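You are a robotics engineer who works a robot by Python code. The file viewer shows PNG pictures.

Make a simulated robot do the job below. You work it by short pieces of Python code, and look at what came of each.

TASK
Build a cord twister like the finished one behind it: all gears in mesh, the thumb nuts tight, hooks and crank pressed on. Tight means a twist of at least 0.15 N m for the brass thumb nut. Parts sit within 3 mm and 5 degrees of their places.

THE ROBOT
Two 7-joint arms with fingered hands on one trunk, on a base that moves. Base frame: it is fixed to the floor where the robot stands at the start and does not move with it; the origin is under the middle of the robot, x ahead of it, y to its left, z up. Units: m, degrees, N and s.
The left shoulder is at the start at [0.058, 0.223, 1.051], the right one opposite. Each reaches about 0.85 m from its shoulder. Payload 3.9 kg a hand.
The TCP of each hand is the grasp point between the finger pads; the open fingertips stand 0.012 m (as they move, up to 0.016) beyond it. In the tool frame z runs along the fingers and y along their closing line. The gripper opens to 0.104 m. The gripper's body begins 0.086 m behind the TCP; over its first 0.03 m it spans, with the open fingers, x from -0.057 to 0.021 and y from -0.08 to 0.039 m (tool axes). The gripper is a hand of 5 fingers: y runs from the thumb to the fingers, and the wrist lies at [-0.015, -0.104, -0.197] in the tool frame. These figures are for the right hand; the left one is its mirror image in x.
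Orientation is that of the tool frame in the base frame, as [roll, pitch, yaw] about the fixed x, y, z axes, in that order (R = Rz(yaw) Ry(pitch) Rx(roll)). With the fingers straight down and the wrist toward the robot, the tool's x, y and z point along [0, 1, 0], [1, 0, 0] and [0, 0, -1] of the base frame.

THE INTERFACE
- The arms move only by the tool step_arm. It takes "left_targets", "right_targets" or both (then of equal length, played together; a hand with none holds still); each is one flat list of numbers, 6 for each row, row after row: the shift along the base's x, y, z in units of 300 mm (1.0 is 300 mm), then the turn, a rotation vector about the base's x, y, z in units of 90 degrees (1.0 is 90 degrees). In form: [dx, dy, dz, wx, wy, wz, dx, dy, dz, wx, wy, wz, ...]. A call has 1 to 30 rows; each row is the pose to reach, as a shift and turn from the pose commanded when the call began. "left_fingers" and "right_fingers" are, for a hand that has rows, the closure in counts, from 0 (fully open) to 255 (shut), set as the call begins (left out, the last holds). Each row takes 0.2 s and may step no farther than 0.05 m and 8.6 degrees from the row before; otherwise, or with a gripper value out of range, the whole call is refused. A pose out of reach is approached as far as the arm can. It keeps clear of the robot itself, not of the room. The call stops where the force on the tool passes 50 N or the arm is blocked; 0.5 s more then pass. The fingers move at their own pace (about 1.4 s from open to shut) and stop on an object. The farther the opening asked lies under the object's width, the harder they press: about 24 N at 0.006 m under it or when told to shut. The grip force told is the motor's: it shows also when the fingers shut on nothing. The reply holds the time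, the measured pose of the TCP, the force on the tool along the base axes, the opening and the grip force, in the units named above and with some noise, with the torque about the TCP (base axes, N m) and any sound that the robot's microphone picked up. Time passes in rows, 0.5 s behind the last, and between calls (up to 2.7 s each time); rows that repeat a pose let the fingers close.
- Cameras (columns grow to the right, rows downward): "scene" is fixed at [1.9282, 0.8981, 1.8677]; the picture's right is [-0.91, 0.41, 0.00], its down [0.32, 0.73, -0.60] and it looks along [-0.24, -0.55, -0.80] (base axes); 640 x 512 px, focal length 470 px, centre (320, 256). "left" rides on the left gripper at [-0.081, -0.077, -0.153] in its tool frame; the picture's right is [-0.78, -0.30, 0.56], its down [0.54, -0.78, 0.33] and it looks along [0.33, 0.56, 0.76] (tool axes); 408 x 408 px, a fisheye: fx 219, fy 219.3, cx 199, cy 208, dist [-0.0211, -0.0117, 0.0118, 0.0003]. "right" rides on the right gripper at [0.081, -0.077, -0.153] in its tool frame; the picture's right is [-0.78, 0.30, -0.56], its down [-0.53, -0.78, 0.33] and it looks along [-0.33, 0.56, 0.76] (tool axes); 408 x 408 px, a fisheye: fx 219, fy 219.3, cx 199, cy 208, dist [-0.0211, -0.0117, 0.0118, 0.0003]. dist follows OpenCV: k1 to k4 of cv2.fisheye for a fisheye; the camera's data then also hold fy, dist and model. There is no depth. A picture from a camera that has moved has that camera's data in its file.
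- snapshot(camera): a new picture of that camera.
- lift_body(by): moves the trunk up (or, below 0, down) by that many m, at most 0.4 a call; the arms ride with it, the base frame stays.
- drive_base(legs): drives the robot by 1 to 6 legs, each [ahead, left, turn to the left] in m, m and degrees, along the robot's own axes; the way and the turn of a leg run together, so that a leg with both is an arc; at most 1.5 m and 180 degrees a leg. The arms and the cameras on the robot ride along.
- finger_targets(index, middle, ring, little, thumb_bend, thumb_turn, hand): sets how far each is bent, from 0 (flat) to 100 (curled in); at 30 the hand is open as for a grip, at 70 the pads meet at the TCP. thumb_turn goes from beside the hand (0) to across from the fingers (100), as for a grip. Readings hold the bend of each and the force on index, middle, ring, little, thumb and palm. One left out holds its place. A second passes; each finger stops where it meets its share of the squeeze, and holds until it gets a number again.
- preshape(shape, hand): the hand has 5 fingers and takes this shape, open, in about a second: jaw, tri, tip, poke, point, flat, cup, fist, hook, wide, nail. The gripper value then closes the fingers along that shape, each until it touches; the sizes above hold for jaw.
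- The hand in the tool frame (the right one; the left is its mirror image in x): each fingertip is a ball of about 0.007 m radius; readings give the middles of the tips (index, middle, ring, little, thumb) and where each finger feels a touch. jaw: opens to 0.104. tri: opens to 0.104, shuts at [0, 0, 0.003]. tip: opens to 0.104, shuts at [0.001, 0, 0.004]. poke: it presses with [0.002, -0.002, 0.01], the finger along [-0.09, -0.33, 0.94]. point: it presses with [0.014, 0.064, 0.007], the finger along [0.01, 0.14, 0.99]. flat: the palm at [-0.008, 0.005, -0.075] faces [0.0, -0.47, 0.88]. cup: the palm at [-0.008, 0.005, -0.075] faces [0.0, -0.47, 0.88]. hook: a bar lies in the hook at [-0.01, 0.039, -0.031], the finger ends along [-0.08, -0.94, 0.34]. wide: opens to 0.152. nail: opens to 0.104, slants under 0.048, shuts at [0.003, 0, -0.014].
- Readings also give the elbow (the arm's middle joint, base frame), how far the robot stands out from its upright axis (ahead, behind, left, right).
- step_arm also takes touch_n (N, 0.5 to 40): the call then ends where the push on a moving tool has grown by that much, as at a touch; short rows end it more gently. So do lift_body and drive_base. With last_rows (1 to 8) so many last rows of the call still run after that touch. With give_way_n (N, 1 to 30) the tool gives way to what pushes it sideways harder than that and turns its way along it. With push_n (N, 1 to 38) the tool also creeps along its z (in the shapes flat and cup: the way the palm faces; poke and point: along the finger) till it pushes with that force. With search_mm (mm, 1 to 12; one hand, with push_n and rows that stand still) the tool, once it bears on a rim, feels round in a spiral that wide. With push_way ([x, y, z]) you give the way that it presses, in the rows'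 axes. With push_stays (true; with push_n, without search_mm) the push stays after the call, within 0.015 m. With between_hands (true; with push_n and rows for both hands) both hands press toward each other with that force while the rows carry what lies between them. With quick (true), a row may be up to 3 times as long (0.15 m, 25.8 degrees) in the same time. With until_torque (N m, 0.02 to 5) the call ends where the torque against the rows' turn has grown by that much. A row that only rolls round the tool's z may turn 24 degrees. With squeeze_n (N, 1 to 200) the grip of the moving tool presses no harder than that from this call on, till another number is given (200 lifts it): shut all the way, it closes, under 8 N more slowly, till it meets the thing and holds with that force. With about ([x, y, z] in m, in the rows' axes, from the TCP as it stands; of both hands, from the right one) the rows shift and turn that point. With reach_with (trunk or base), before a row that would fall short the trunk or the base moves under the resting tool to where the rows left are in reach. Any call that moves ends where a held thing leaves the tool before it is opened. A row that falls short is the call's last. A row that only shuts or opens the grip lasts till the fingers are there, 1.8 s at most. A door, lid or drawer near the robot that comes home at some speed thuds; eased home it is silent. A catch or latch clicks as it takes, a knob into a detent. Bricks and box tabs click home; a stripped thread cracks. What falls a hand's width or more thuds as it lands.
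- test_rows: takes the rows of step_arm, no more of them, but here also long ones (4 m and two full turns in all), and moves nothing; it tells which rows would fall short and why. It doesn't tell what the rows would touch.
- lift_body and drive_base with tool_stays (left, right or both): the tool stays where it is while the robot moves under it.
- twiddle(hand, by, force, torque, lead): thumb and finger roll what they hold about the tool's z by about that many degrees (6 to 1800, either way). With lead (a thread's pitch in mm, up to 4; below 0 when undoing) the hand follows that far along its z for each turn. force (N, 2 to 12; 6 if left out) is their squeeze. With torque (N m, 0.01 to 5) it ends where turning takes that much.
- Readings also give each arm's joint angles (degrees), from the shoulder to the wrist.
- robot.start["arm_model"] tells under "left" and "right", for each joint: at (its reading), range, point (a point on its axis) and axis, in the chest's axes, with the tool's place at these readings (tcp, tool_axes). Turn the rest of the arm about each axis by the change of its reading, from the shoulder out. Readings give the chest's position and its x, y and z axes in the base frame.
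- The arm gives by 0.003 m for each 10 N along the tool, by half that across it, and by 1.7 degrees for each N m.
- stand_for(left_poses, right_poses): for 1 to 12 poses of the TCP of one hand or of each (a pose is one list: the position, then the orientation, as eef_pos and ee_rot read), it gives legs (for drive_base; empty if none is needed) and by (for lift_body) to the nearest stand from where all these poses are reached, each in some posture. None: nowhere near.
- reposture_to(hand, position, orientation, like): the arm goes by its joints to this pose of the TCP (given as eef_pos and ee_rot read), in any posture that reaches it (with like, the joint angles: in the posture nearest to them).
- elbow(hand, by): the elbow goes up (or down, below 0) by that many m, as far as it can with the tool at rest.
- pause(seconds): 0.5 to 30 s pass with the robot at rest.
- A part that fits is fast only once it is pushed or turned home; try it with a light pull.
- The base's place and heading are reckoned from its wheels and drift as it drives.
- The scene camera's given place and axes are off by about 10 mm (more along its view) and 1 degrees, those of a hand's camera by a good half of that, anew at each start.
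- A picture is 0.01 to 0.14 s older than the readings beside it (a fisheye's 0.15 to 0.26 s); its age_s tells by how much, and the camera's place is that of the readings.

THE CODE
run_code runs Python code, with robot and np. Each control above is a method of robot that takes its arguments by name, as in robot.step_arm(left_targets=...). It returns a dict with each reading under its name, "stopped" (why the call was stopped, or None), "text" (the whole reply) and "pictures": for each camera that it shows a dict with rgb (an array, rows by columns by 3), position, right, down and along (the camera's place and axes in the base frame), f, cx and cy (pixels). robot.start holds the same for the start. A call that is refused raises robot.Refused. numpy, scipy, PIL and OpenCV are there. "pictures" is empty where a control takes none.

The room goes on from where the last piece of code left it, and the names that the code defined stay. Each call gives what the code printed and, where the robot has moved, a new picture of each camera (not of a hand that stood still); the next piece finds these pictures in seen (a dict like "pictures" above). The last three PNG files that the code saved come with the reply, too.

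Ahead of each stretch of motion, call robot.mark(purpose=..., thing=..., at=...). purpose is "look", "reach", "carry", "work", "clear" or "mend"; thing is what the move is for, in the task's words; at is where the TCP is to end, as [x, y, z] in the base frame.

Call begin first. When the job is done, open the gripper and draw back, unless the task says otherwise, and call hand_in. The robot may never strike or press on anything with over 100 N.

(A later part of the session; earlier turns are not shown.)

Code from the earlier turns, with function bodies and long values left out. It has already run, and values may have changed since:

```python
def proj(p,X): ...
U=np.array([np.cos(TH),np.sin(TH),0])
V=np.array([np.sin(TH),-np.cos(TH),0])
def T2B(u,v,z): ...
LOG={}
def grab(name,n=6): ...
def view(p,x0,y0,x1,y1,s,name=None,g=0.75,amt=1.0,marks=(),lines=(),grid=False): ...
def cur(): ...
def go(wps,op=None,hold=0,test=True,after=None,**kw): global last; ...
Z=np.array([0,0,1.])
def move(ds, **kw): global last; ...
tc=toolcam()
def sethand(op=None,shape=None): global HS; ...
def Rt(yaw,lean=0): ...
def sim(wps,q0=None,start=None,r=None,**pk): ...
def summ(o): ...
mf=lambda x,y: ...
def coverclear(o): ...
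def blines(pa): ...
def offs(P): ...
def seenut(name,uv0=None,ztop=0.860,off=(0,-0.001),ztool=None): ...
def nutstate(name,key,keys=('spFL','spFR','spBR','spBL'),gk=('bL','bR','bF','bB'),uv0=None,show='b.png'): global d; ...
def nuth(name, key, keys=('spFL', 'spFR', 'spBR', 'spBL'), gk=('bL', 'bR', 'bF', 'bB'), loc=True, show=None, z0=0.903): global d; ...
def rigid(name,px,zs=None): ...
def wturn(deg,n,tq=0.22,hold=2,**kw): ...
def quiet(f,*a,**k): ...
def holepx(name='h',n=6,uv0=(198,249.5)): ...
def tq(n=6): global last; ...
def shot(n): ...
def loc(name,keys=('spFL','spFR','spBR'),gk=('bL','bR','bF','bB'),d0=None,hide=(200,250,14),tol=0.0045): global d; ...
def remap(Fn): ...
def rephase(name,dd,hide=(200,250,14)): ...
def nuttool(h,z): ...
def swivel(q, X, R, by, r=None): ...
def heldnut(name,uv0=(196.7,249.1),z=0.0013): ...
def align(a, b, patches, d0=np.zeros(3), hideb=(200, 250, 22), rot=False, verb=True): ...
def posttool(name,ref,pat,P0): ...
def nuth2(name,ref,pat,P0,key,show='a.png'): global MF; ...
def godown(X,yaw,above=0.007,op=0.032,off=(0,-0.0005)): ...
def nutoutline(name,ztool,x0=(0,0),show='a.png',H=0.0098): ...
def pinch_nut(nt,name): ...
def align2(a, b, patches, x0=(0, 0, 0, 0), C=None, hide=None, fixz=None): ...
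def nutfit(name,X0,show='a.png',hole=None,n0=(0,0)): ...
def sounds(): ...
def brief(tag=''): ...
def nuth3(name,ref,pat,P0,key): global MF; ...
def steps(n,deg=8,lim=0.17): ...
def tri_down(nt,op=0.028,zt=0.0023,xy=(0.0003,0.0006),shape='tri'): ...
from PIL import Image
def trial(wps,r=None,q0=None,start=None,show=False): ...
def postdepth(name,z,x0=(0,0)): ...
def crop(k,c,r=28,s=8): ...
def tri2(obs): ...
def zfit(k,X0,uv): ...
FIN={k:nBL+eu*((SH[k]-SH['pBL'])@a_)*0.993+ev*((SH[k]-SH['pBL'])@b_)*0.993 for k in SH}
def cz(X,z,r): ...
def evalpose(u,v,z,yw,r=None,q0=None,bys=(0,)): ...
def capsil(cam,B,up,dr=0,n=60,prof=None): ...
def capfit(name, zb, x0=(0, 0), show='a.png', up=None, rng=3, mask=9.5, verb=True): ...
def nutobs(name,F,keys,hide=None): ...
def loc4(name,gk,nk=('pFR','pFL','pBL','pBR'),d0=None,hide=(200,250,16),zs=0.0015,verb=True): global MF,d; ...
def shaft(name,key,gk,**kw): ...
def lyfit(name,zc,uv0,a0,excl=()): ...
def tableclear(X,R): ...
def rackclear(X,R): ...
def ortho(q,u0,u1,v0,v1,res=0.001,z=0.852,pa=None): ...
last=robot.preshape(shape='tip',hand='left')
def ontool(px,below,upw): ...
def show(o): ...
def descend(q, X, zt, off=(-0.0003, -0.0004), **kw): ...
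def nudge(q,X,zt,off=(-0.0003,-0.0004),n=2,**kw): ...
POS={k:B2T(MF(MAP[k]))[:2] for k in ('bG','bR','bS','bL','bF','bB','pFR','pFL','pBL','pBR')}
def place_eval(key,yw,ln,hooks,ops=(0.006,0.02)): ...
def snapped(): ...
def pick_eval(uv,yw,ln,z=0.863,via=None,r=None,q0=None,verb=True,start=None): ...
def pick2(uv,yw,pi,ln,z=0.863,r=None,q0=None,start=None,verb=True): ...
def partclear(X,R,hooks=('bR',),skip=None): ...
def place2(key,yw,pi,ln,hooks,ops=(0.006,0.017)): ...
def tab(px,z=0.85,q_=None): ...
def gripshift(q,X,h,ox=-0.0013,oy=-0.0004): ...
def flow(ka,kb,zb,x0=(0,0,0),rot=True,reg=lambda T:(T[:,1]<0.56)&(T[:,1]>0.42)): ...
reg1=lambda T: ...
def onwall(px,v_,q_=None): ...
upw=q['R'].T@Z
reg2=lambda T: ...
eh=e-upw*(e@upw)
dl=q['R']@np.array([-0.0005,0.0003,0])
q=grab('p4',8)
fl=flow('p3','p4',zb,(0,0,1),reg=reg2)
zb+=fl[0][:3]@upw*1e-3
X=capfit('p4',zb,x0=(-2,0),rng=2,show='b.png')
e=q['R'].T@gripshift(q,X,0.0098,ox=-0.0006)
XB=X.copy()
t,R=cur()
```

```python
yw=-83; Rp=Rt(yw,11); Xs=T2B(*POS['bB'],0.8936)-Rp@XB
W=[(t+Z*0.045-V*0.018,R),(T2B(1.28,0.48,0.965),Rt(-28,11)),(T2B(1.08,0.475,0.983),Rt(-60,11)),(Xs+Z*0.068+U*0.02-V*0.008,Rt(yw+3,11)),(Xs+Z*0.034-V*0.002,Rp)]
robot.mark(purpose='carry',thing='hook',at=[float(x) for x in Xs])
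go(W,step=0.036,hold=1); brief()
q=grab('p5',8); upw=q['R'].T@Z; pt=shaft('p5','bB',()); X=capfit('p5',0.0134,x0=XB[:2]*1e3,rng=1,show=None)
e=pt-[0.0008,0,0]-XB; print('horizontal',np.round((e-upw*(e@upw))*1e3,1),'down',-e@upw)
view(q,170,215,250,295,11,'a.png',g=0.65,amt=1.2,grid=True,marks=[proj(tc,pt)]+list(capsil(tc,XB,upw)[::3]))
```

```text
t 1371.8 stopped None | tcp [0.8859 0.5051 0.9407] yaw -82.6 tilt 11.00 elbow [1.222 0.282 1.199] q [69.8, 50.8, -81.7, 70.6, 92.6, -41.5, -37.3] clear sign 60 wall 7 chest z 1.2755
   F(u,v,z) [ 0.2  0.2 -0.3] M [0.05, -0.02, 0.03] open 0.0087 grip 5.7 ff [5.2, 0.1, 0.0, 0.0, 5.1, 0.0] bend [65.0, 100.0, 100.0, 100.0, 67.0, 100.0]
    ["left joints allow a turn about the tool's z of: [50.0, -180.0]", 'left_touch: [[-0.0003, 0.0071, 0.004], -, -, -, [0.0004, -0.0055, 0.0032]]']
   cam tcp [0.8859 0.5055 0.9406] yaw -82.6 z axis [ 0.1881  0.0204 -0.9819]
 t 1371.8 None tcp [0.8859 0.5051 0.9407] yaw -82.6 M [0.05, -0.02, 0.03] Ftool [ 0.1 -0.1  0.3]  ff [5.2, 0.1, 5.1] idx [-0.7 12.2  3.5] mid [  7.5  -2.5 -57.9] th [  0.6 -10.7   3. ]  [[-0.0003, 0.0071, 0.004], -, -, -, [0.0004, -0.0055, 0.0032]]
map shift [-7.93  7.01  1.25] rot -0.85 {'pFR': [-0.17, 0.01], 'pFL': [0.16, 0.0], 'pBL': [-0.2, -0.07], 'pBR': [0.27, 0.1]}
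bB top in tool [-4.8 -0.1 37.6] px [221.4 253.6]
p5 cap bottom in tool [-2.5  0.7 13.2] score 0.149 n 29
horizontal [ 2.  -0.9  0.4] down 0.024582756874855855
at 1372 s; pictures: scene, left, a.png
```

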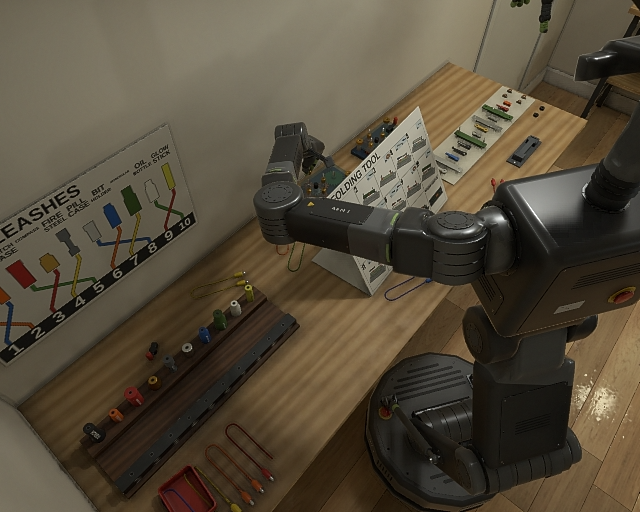

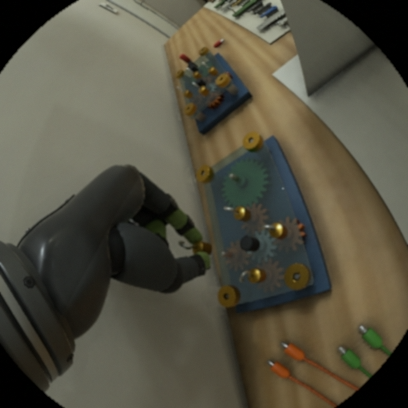

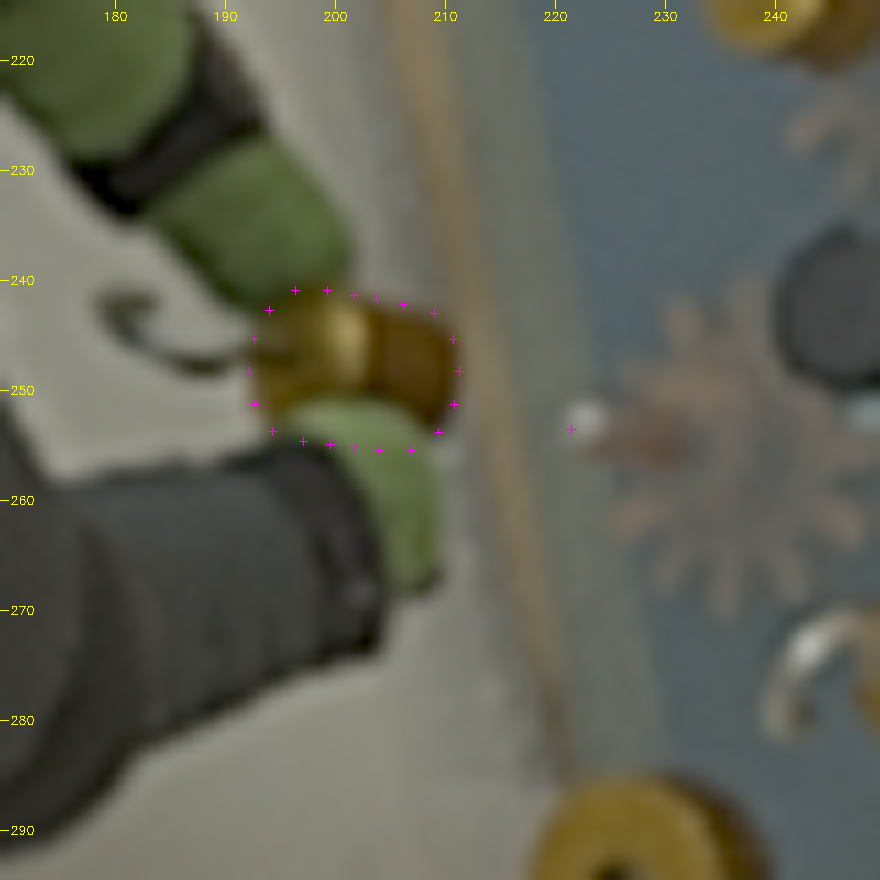

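```python
XB=np.array([-0.0028,0.0008,0.0131]); e=pt-[0.0010,0,0]-XB; eh=e-upw*(e@upw); lat=q['R']@eh; print(np.round(eh*1e3,1))
move([lat*a-Z*z_ for a,z_ in ((0.7,0.008),(1,0.016),(1,0.0205),(1,0.0205))]); brief()
q=grab('p6',8); pt=shaft('p6','bB',()); X=capfit('p6',0.0134,x0=XB[:2]*1e3,rng=1,show=None)
e=pt-[0.0010,0,0]-XB; print('horizontal',np.round((e-upw*(e@upw))*1e3,1),'down',-e@upw)
view(q,175,220,245,290,13,'a.png',g=0.65,amt=1.2,grid=True,marks=[proj(tc,pt),proj(tc,pt-upw*0.0108)]+list(capsil(tc,XB,upw)[::3]))
```

```text
[ 1.7 -0.9  0.3]
t 1373.3 stopped None | tcp [0.8891 0.5071 0.9209] yaw -82.6 tilt 11.10 elbow [1.218 0.28  1.192] q [67.4, 49.7, -81.1, 68.2, 93.3, -39.7, -39.8] clear sign 52 wall 5 chest z 1.2755
   F(u,v,z) [-0.5 -0.6  0.3] M [-0.04, 0.0, -0.01] open 0.0087 grip 5.8 ff [5.2, 0.0, 0.0, 0.0, 5.3, 0.1] bend [65.0, 100.0, 100.0, 100.0, 67.0, 100.0]
    ["left joints allow a turn about the tool's z of: [50.0, -10.0]", 'left_touch: [[-0.0008, 0.0069, 0.0041], -, -, -, [-0.0001, -0.0053, 0.0029]]']
   cam tcp [0.8901 0.5061 0.9198] dz read -19.8
 t 1373.3 None tcp [0.8891 0.5071 0.9209] yaw -82.6 M [-0.04, 0.0, -0.01] Ftool [-0.6  0.4 -0.4]  ff [5.2, 0.0, 5.3] idx [-0.7 12.2  3.5] mid [  7.5  -2.5 -57.9] th [  0.6 -10.7   3. ]  [[-0.0008, 0.0069, 0.0041], -, -, -, [-0.0001, -0.0053, 0.0029]]
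map shift [-5.61  6.52 -0.44] rot -0.97 {'pFR': [-0.03, -0.03], 'pFL': [-0.0, -0.02], 'pBL': [0.01, 0.03], 'pBR': [0.03, 0.04]}
bB top in tool [-2.5  1.7 18.7] px [208.9 249.5]
p6 cap bottom in tool [-2.9  0.4 13.1] score 0.160 n 29
horizontal [0.3 0.9 0.1] down 0.00558869661595517
at 1373 s; pictures: scene, left, a.png
```

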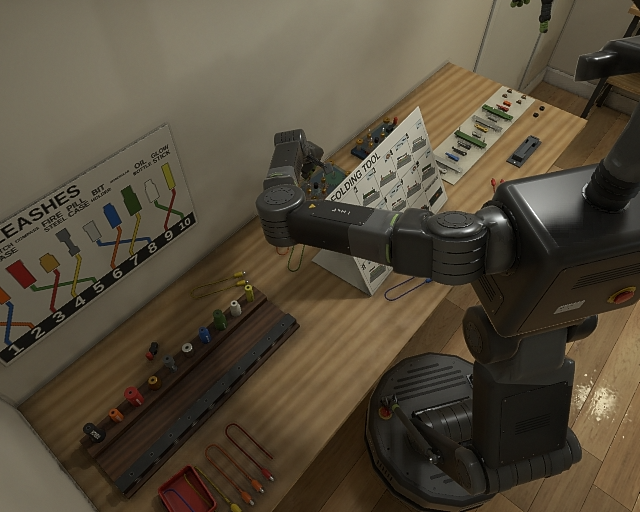

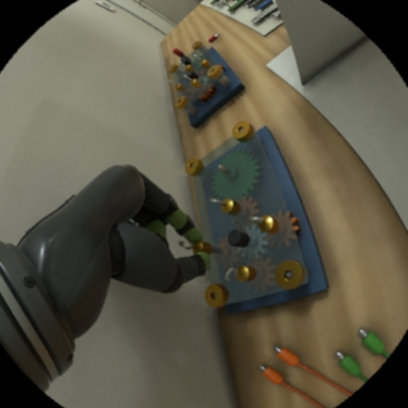

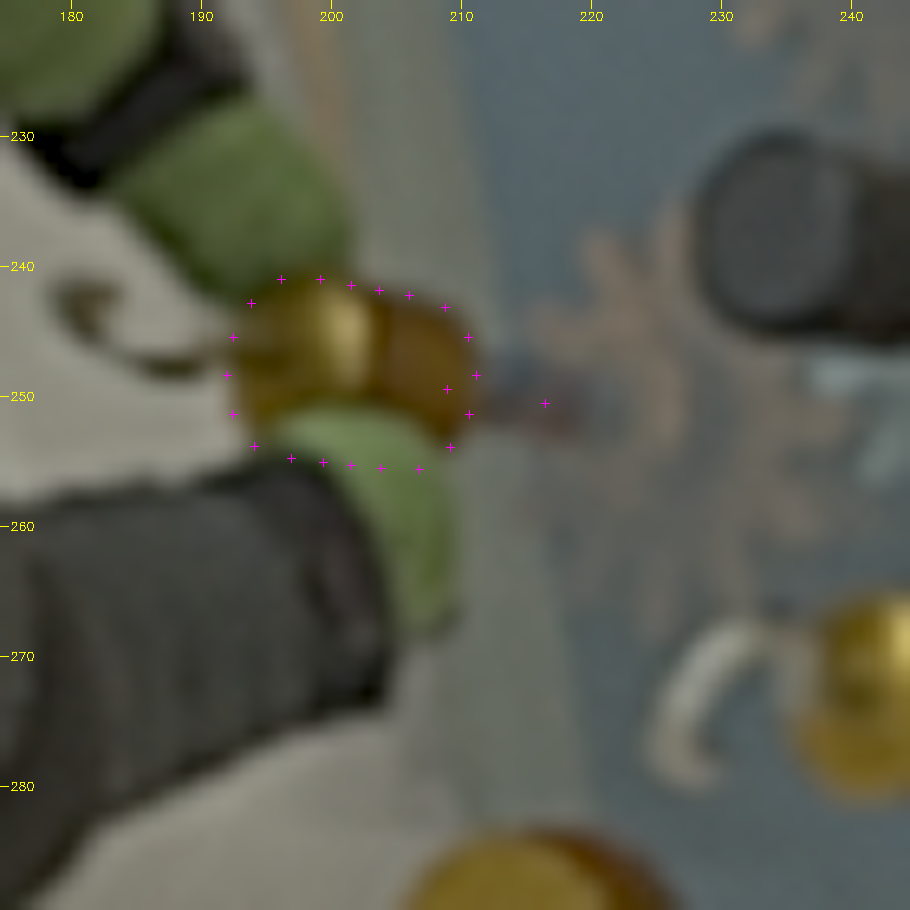

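```python
lat=q['R']@np.array([0.0002,0.0009,0]); lat[2]=0
robot.mark(purpose='work',thing='hook',at=[float(x) for x in cur()[0]-Z*0.0135])
move([lat-Z*z_ for z_ in (0.002,0.0045,0.007,0.0095,0.0115,0.013,0.0145,0.016)],touch_n=4); brief()
q=grab('p7',8); pt=shaft('p7','bB',()); e=pt-[0.0010,0,0]-XB; print('horizontal',np.round((e-upw*(e@upw))*1e3,1),'down',-e@upw)
ims=[view(LOG[k],175,228,220,273,16,None,g=0.55,amt=1.3,grid=True,marks=list(capsil(tc,XB,upw)[::2])) for k in ('p6','p7')]
Image.fromarray(np.hstack(ims)).save('b.png')
```

```text
t 1375.2 stopped None | tcp [0.8882 0.5069 0.9059] yaw -82.6 tilt 11.10 elbow [1.213 0.28  1.184] q [65.7, 48.8, -80.7, 66.6, 93.7, -38.5, -41.4] clear sign 44 wall 5 chest z 1.2755
   F(u,v,z) [-0.5 -0.3  0.7] M [0.0, 0.0, 0.0] open 0.008 grip 4.9 ff [4.5, 0.1, 0.0, 0.0, 4.2, 0.1] bend [67.0, 100.0, 100.0, 100.0, 67.0, 100.0]
    ["left joints allow a turn about the tool's z of: [50.0, -10.0]", 'left_touch: [[-0.0011, 0.0066, 0.0026], -, -, -, [-0.0004, -0.0051, 0.0015]]']
   cam tcp [0.8901 0.5065 0.9045] dz read -15.0
 t 1375.2 None tcp [0.8882 0.5069 0.9059] yaw -82.6 M [0.0, 0.0, 0.0] Ftool [-0.2  0.5 -0.8]  ff [4.5, 0.1, 4.2] idx [-1.5 11.3  4.3] mid [  7.5  -2.5 -57.9] th [ -0.1 -10.2   1.8]  [[-0.0011, 0.0066, 0.0026], -, -, -, [-0.0004, -0.0051, 0.0015]]
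map shift [-6.38  6.27 -1.28] rot -0.98 {'pFR': [-0.07, -0.19], 'pFL': [0.01, 0.09], 'pBL': [0.05, -0.13], 'pBR': [-0.0, 0.21]}
bB top in tool [-0.4  2.5  4.3] px [198.  246.8]
horizontal [-0.3  1.7 -0.1] down -0.008925925459380578
at 1375 s; pictures: scene, left, b.png
```

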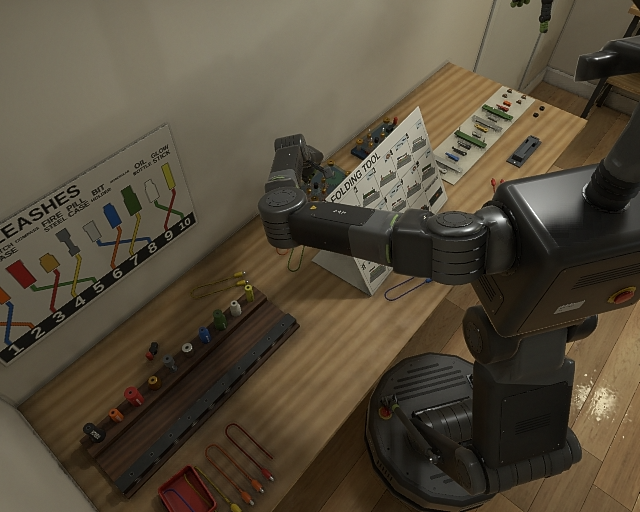

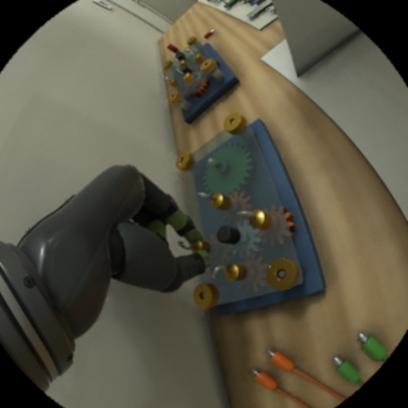

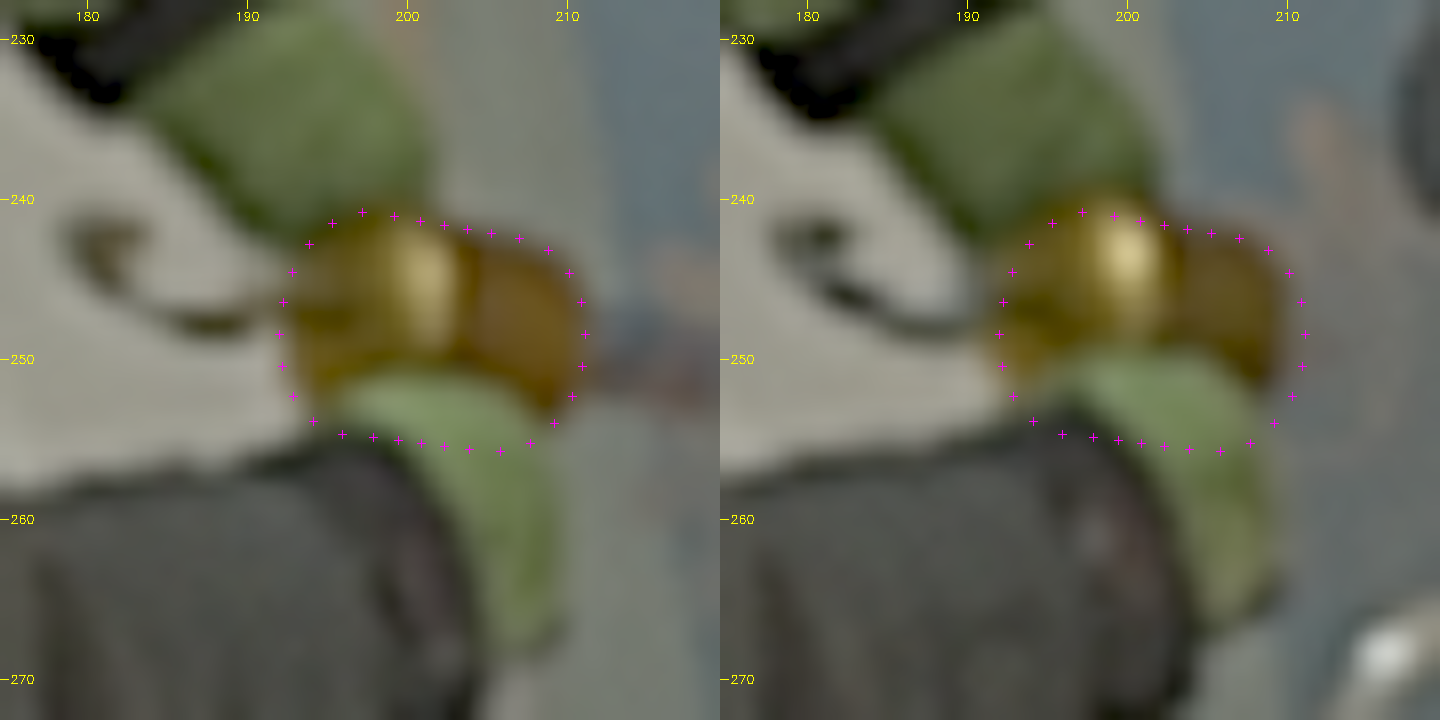

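```python
dl=q['R']@np.array([0.0001,0.0017,-0.0024]); print(np.round(dl*1e3,1))
move([dl*0,dl*0.7,dl,dl],op=0.017); brief(); sethand(0.017)
q=grab('p8',8); pt=shaft('p8','bB',()); Xe=pt-[0.0009,0,0]-upw*0.0066; print('expected',np.round(Xe*1e3,1))
X=capfit('p8',-Xe@upw,x0=Xe[:2]*1e3,rng=1); e=q['R'].T@gripshift(q,(X+Xe)/2,0.0096,ox=-0.0009,oy=0); eh=e-upw*(e@upw); print(np.round(eh*1e3,1),'up',e@upw)
```

```text
[-1.7 -0.5  2.4]
t 1377.1 stopped None | tcp [0.8871 0.5079 0.9092] yaw -82.6 tilt 11.00 elbow [1.213 0.279 1.181] q [66.0, 48.6, -80.7, 66.6, 93.5, -38.8, -41.0] clear sign 44 wall 4 chest z 1.2755
   F(u,v,z) [-0.7  0.4  0.1] M [0.01, -0.02, -0.01] open 0.018 grip 0.1 ff [0.1, 0.1, 0.0, 0.0, 0.0, 0.0] bend [63.0, 93.0, 95.0, 96.0, 63.0, 100.0]
    ["left joints allow a turn about the tool's z of: [50.0, -10.0]"]
   cam tcp [0.8879 0.5063 0.9071] dz read 3.3
 t 1377.1 None tcp [0.8871 0.5079 0.9092] yaw -82.6 M [0.01, -0.02, -0.01] Ftool [ 0.3  0.7 -0. ]  ff [0.1, 0.1, 0.0] idx [-1.8 15.8  3.6] mid [  9.   -3.3 -48.5] th [ -0.1 -16.1   3.7] 
map shift [-6.58  6.04  0.28] rot -1.04 {'pFR': [-0.07, -0.05], 'pFL': [0.0, 0.04], 'pBL': [0.06, -0.07], 'pBR': [0.02, 0.08]}
bB top in tool [-0.4  0.5  5.4] px [199.4 248.9]
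expected [-2.6  0.5 11.9]
p8 cap bottom in tool [-3.5 -0.3 11.7] score 0.151 n 56
[-0.5  0.1 -0.1] up 0.001171318439928044
at 1377 s; pictures: scene, left, a.png
```

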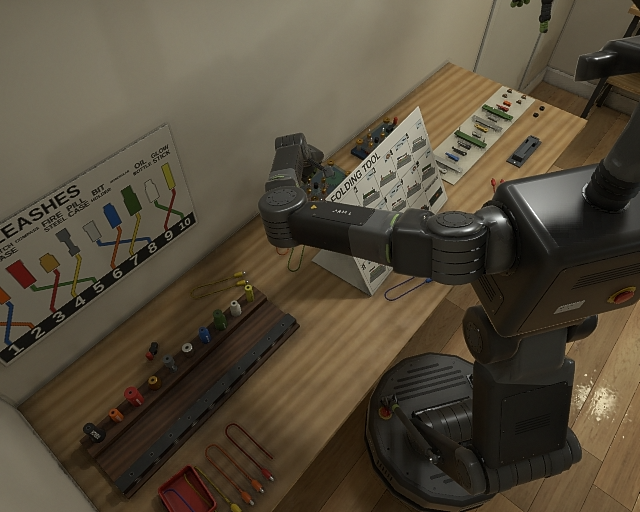

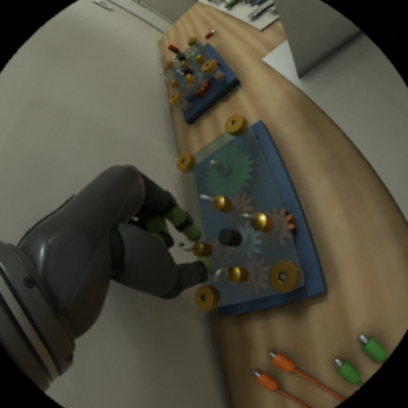

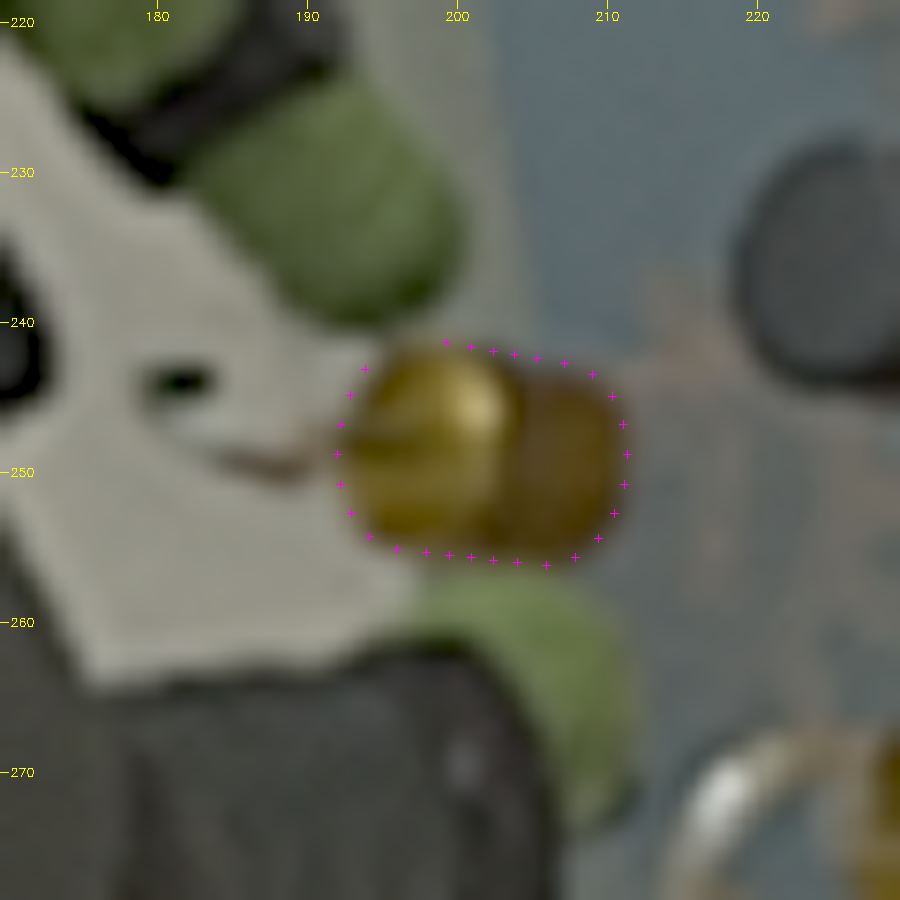

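```python
move([[0,0,0.0004]]*3,left_fingers=255,squeeze_n=6.3); brief()
q=grab('p9',6); pt=shaft('p9','bB',())
if min(last['left_finger forces'][0],last['left_finger forces'][4])>5 and last['left_opening']>0.004:
    move([-Z*z_ for z_ in (0.002,0.0036)],touch_n=5); brief()
    q=grab('p10',6); pt=shaft('p10','bB',())
ims=[view(LOG[k],175,228,220,273,16,None,g=0.55,amt=1.3,grid=True) for k in ('p9',list(LOG)[-1])]
Image.fromarray(np.hstack(ims)).save('b.png')
```

```text
t 1378.6 stopped None | tcp [0.8871 0.5078 0.9097] yaw -82.6 tilt 11.00 elbow [1.213 0.279 1.181] q [66.0, 48.6, -80.7, 66.7, 93.4, -38.8, -40.9] clear sign 44 wall 4 chest z 1.2755
   F(u,v,z) [0.3 0.9 0.6] M [0.01, 0.0, -0.02] open 0.0115 grip 6.0 ff [5.8, 0.1, 0.0, 0.0, 5.6, 0.0] bend [67.0, 98.0, 100.0, 100.0, 65.0, 100.0]
    ["left joints allow a turn about the tool's z of: [50.0, -10.0]", 'left_mean force: [-0.12, -0.27, -0.15]', 'left_touch: [[-0.0004, 0.0059, 0.0044], -, -, -, [-0.0007, -0.0068, 0.0027]]']
   cam tcp [0.8879 0.5062 0.9076] dz read 0.5
 t 1378.6 None tcp [0.8871 0.5078 0.9097] yaw -82.6 M [0.01, 0.0, -0.02] Ftool [ 1.  -0.2 -0.4] [0.2 0.2 0.2] ff [5.8, 0.1, 5.6] idx [-1.  10.9  3.8] mid [  9.6  -4.1 -55.6] th [  0.1 -13.2   1.3]  [[-0.0004, 0.0059, 0.0044], -, -, -, [-0.0007, -0.0068, 0.0027]]
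map shift [-6.58  5.92  0.1 ] rot -1.02 {'pFR': [-0.08, -0.07], 'pFL': [-0.05, 0.03], 'pBL': [0.12, -0.02], 'pBR': [0.04, 0.06]}
bB top in tool [-0.6  0.5  6. ] px [199.9 249. ]
t 1379.5 stopped None | tcp [0.886  0.5078 0.906 ] yaw -82.6 tilt 11.10 elbow [1.212 0.277 1.184] q [65.7, 48.4, -80.6, 66.4, 93.5, -38.6, -41.2] clear sign 42 wall 4 chest z 1.2755
   F(u,v,z) [0.8 1.1 1.6] M [0.0, -0.02, 0.0] open 0.0111 grip 5.8 ff [5.5, 0.0, 0.1, 0.0, 5.8, 0.1] bend [67.0, 100.0, 100.0, 100.0, 65.0, 100.0]
    ["left joints allow a turn about the tool's z of: [50.0, -10.0]", 'left_touch: [[-0.0014, 0.0063, 0.0024], -, -, -, [-0.0008, -0.0067, 0.0022]]']
   cam tcp [0.8874 0.507  0.906 ] dz read -3.7
 t 1379.5 None tcp [0.886  0.5078 0.906 ] yaw -82.6 M [0.0, -0.02, 0.0] Ftool [ 1.5 -0.6 -1.3]  ff [5.5, 0.0, 5.8] idx [-1.  10.9  3.8] mid [  9.4  -1.8 -57.7] th [  0.1 -13.2   1.3]  [[-0.0014, 0.0063, 0.0024], -, -, -, [-0.0008, -0.0067, 0.0022]]
map shift [-6.89  6.77  0.5 ] rot -0.87 {'pFR': [-0.03, -0.19], 'pFL': [-0.05, 0.01], 'pBL': [0.06, -0.02], 'pBR': [0.06, 0.22]}
bB top in tool [-0.1  0.2  4. ] px [198.3 249.1]
at 1380 s; pictures: scene, left, b.png
```

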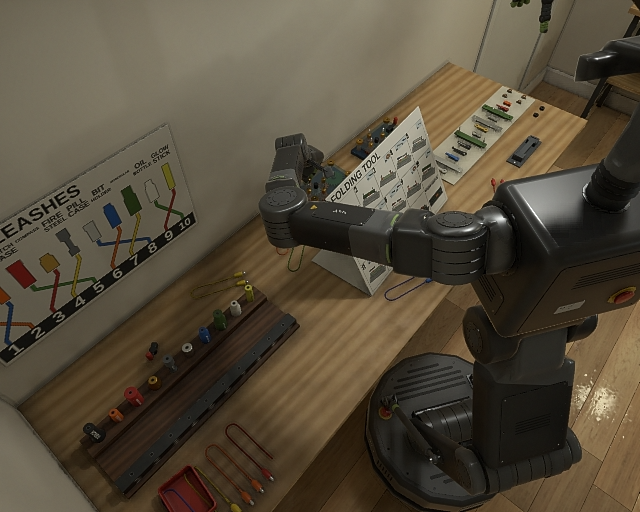

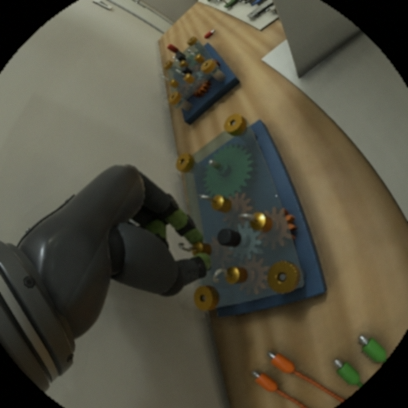

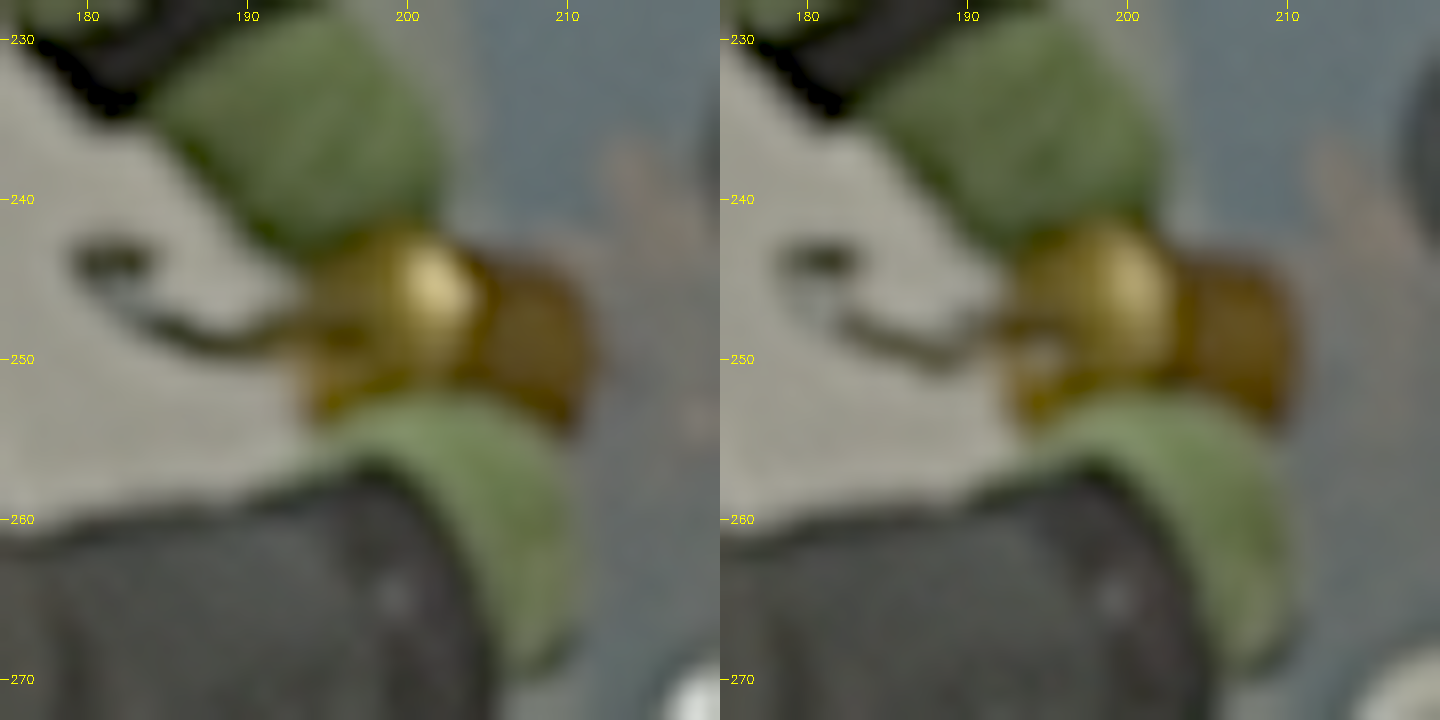

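```python
move([-Z*z_ for z_ in (0.002,0.002)],touch_n=3.5); brief()
q=grab('p11',6); pt=shaft('p11','bB',())
ims=[view(LOG[k],175,228,220,273,16,None,g=0.55,amt=1.3,grid=True) for k in ('p10','p11')]
Image.fromarray(np.hstack(ims)).save('b.png')
```

```text
t 1380.2 stopped None | tcp [0.8868 0.5074 0.9051] yaw -82.6 tilt 11.10 elbow [1.21  0.28  1.183] q [65.6, 48.2, -80.6, 66.1, 93.5, -38.4, -41.3] clear sign 43 wall 5 chest z 1.2755
   F(u,v,z) [1.8 0.  3.9] M [0.0, -0.01, -0.03] open 0.0111 grip 6.4 ff [5.8, 0.0, 0.0, 0.1, 6.0, 0.0] bend [67.0, 100.0, 100.0, 100.0, 66.0, 100.0]
    ["left joints allow a turn about the tool's z of: [50.0, -10.0]", 'heard: snap', 'left_touch: [[-0.0013, 0.0059, 0.0033], -, -, -, [-0.0003, -0.0071, 0.0024]]']
   cam tcp [0.8865 0.5064 0.9033] dz read -0.9
 t 1380.2 None tcp [0.8868 0.5074 0.9051] yaw -82.6 M [0.0, -0.01, -0.03] Ftool [ 1.  -1.8 -3.8]  ff [5.8, 0.0, 6.0] idx [-0.6 10.1  4.4] mid [  9.4  -1.8 -57.7] th [ -0.7 -12.1   2.9]  [[-0.0013, 0.0059, 0.0033], -, -, -, [-0.0003, -0.0071, 0.0024]]
   !! ['heard: snap']
map shift [-7.39  6.11 -0.55] rot -0.96 {'pFR': [-0.03, -0.11], 'pFL': [-0.0, -0.01], 'pBL': [-0.01, -0.01], 'pBR': [0.07, 0.16]}
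bB top in tool [ 0.2 -0.1  2.5] px [197.2 249.3]
at 1380 s; pictures: scene, b.png
```

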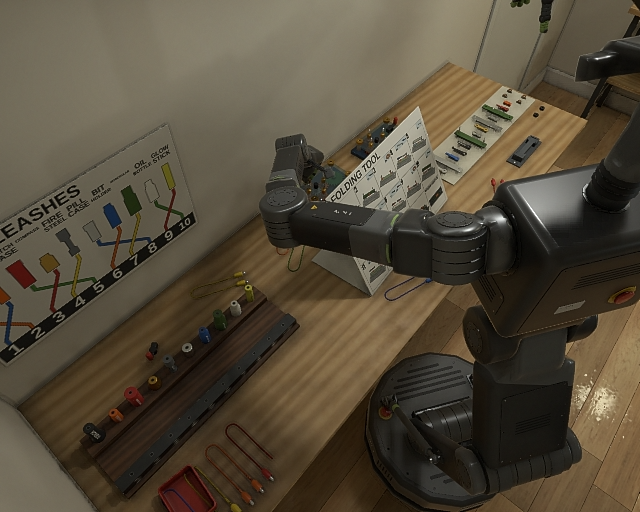

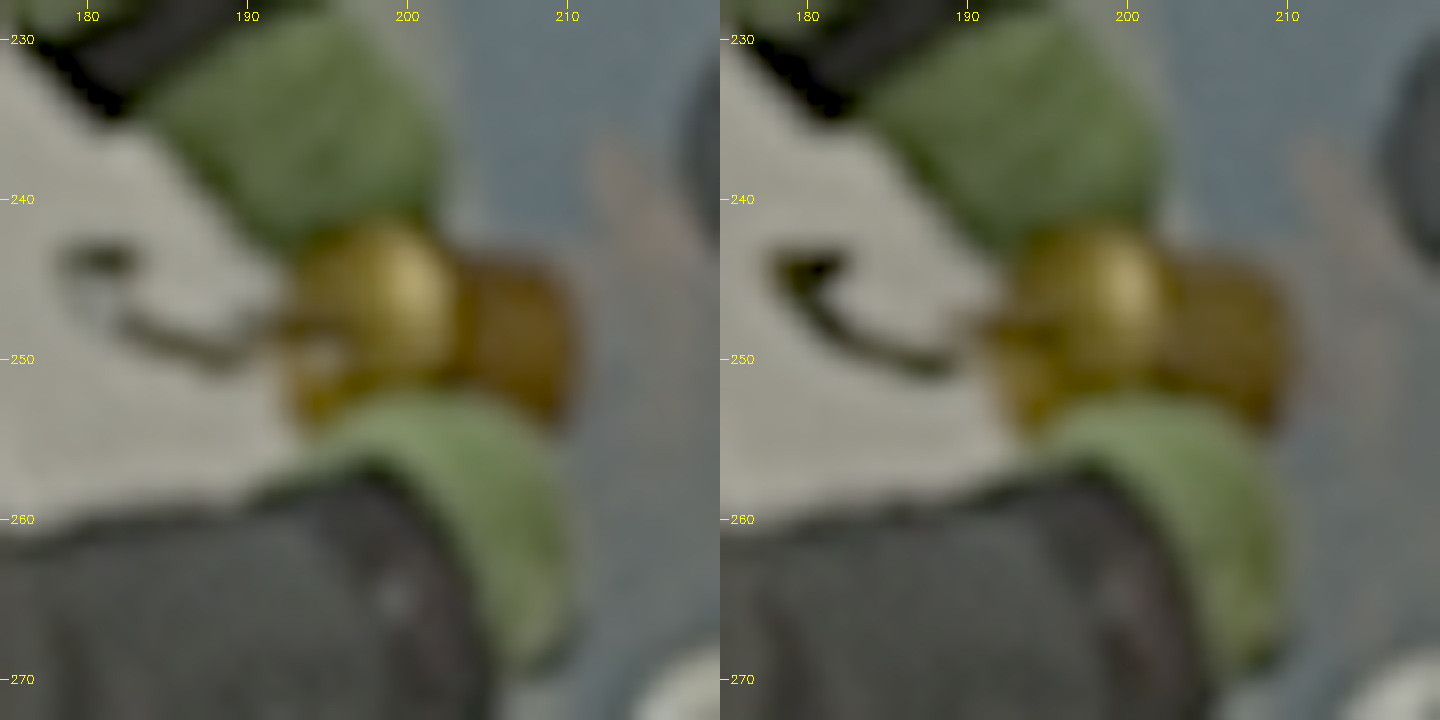

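```python
move([Z*z_ for z_ in (0.002,0.0035,0.0045,0.0055,0.0062,0.0062)],touch_n=6.2); brief()
q=grab('p12',6); pt=shaft('p12','bB',())
ims=[view(LOG[k],175,228,220,273,16,None,g=0.55,amt=1.3,grid=True) for k in ('p11','p12')]
Image.fromarray(np.hstack(ims)).save('b.png')
```

```text
t 1381.5 stopped None | tcp [0.8868 0.5091 0.9082] yaw -82.6 tilt 11.00 elbow [1.215 0.282 1.188] q [65.9, 48.7, -80.5, 66.8, 93.3, -38.8, -40.8] clear sign 48 wall 3 chest z 1.2755
   F(u,v,z) [-0.5  0.5  0.2] M [-0.02, 0.01, -0.01] open 0.0091 grip 6.7 ff [5.1, 0.0, 0.1, 0.1, 4.8, 0.1] bend [66.0, 100.0, 100.0, 100.0, 66.0, 100.0]
    ["left joints allow a turn about the tool's z of: [50.0, -10.0]", 'left_touch: [[-0.0011, 0.0056, 0.004], -, -, -, [-0.0024, -0.007, 0.003]]']
   cam tcp [0.8887 0.5061 0.9076] dz read 3.1
 t 1381.5 None tcp [0.8868 0.5091 0.9082] yaw -82.6 M [-0.02, 0.01, -0.01] Ftool [ 0.4  0.5 -0.1]  ff [5.1, 0.0, 4.8] idx [-1.3 10.8  4. ] mid [  9.   -2.7 -58.4] th [ -2.2 -12.3   3.3]  [[-0.0011, 0.0056, 0.004], -, -, -, [-0.0024, -0.007, 0.003]]
map shift [-5.92  5.75  1.11] rot -1.00 {'pFR': [-0.02, -0.05], 'pFL': [0.01, -0.04], 'pBL': [-0.04, 0.01], 'pBR': [0.09, 0.13]}
bB top in tool [-0.4  0.6  5. ] px [199.1 248.8]
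at 1382 s; pictures: scene, left, b.png
```

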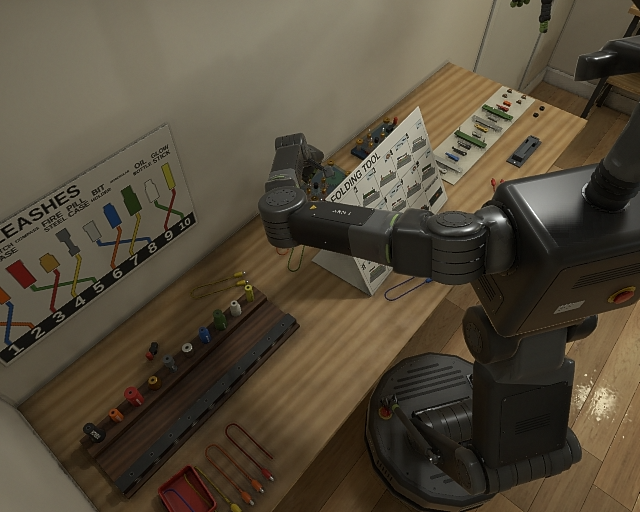

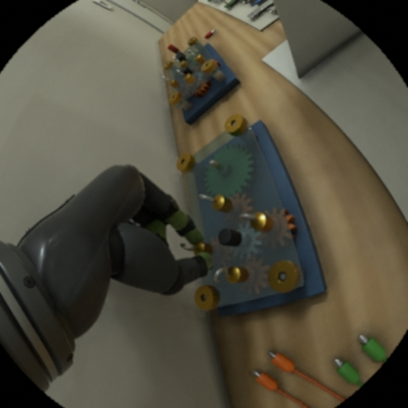

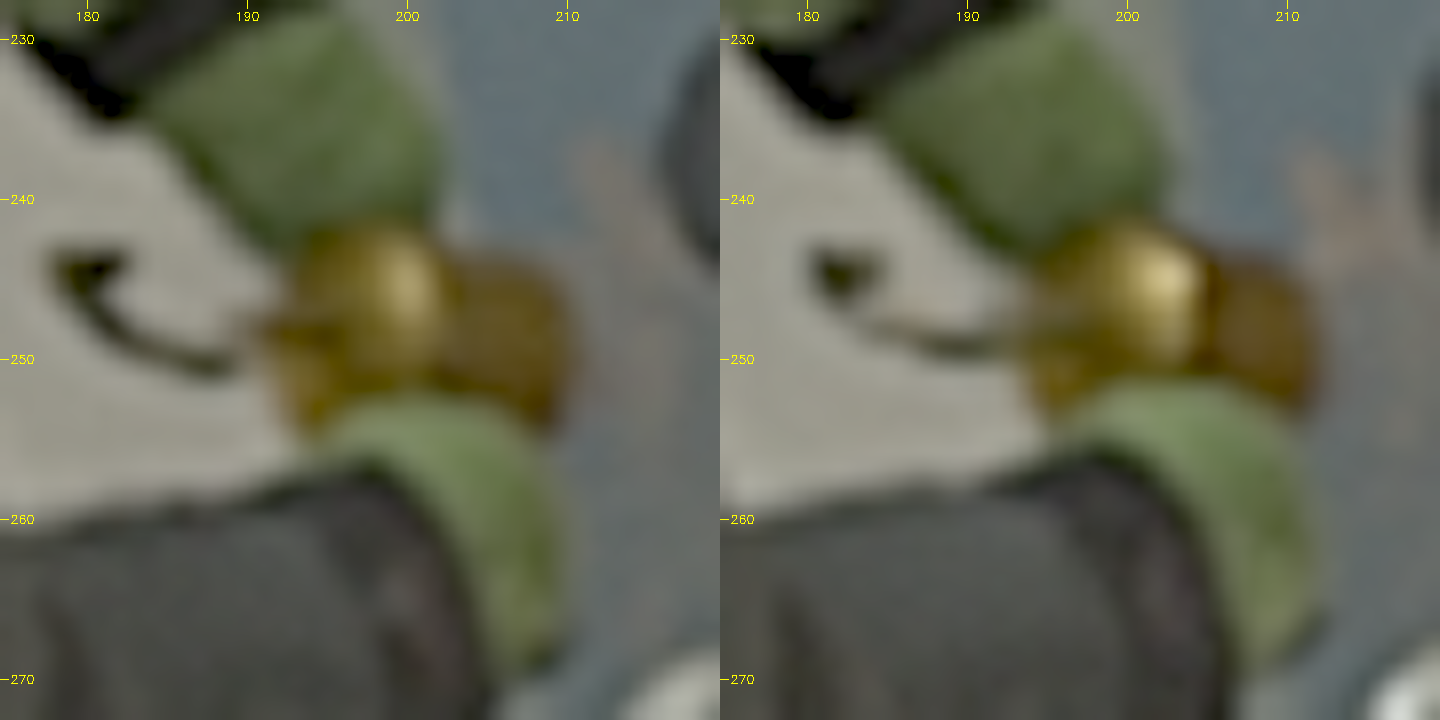

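```python
move([Z*z_ for z_ in (0.0015,0.003,0.003)],touch_n=2.2); brief()
q=grab('p13',6); pt=shaft('p13','bB',())
ims=[view(LOG[k],175,228,220,273,16,None,g=0.55,amt=1.3,grid=True) for k in ('p12','p13')]
Image.fromarray(np.hstack(ims)).save('b.png')
```

```text
t 1382.8 stopped stopped in row 3 (left hand): the force on the tool changed by as much as was asked; the commanded pose now lies on the row's line, as far along as the tool got | tcp [0.887  0.508  0.9094] yaw -82.6 tilt 11.00 elbow [1.215 0.282 1.188] q [65.9, 48.8, -80.4, 66.9, 93.2, -38.9, -40.8] clear sign 48 wall 4 chest z 1.2755
   F(u,v,z) [0.  0.8 0.9] M [0.02, -0.01, -0.06] open 0.01 grip 6.1 ff [5.1, 0.1, 0.0, 0.0, 4.7, 0.0] bend [66.0, 100.0, 100.0, 100.0, 65.0, 100.0]
    ["left joints allow a turn about the tool's z of: [50.0, -10.0]", "stopped in row 3 (left hand): the force on the tool changed by as much as was asked; the commanded pose now lies on the row's line, as far along as the tool got", 'left_touch: [[-0.0009, 0.007, 0.004], -, -, -, [-0.0007, -0.0059, 0.0026]]']
   cam tcp [0.8881 0.5059 0.9079] dz read 1.2
 t 1382.8 stopped in row 3 (left hand): the force on the tool changed by as much as was asked; the commanded pose now lies on the row's line, as far along as the tool got tcp [0.887  0.508  0.9094] yaw -82.6 M [0.02, -0.01, -0.06] Ftool [ 0.9  0.1 -0.7]  ff [5.1, 0.1, 4.7] idx [-1.3 10.8  4. ] mid [  9.   -2.7 -58.4] th [ -1.2 -12.3   2.8]  [[-0.0009, 0.007, 0.004], -, -, -, [-0.0007, -0.0059, 0.0026]]
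map shift [-6.89  5.48  0.15] rot -1.04 {'pFR': [0.07, -0.06], 'pFL': [0.01, -0.01], 'pBL': [0.0, -0.05], 'pBR': [-0.07, 0.17]}
bB top in tool [-0.8  1.   6.2] px [200.  248.5]
at 1383 s; pictures: scene, b.png
```

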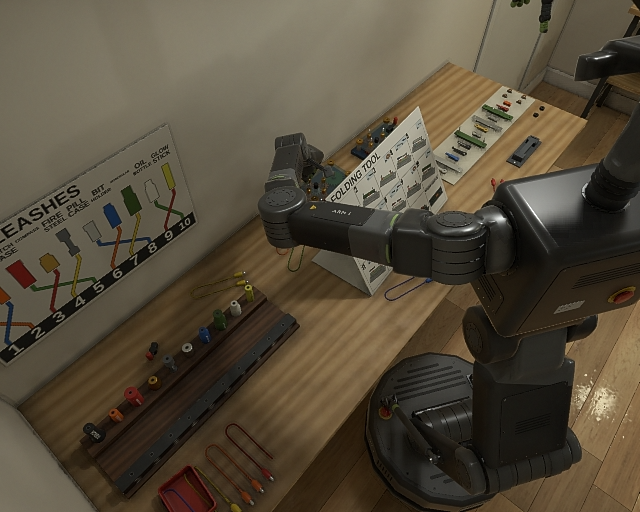

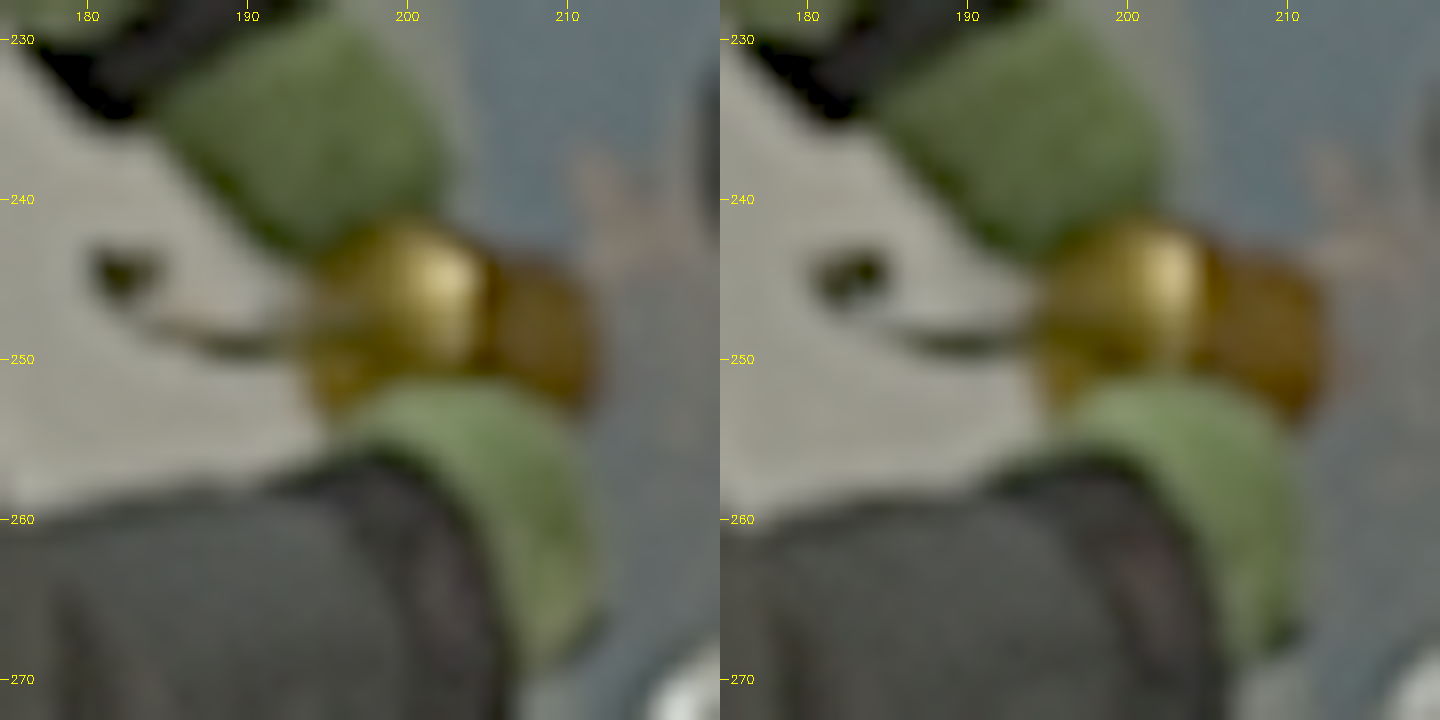

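```python
ims=[view(LOG['n0'],163,310,233,350,11,None,g=0.55,amt=1.2,grid=True),view(LOG['n1'],120,325,190+5,365,11,None,g=0.55,amt=1.2,grid=True)[:,:770]]
a=np.hstack(ims)
ims2=[view(LOG['p0'],160,350,230,400,11,None,g=0.55,amt=1.2,grid=True),view(LOG['p2'],125,358,195,408,11,None,g=0.55,amt=1.2,grid=True)]
Image.fromarray(np.vstack([a,np.hstack(ims2)])).save('a.png')
ims=[view(LOG['m5'],255,0,335,65,10,None,g=0.6,amt=1.2,grid=True),view(LOG['k44'],255,0,335,65,10,None,g=0.6,amt=1.2,grid=True)]
Image.fromarray(np.hstack(ims)).save('b.png')
print(FIN)
```

```text
{'bG': array([ 1.1256, -0.15  ,  0.9012]), 'bR': array([ 1.1683, -0.1352,  0.9012]), 'bS': array([ 1.1967, -0.1254,  0.9012]), 'bL': array([ 1.2254, -0.1156,  0.9012]), 'bF': array([ 1.1871, -0.0969,  0.9012]), 'bB': array([ 1.2066, -0.1541,  0.9012]), 'pFL': array([ 1.2245, -0.078 ,  0.9012]), 'pFR': array([ 1.0893, -0.1246,  0.9012]), 'pBL': array([ 1.2478, -0.1456,  0.9012]), 'pBR': array([ 1.1126, -0.1922,  0.9012])}
at 1383 s; pictures: a.png, b.png
```

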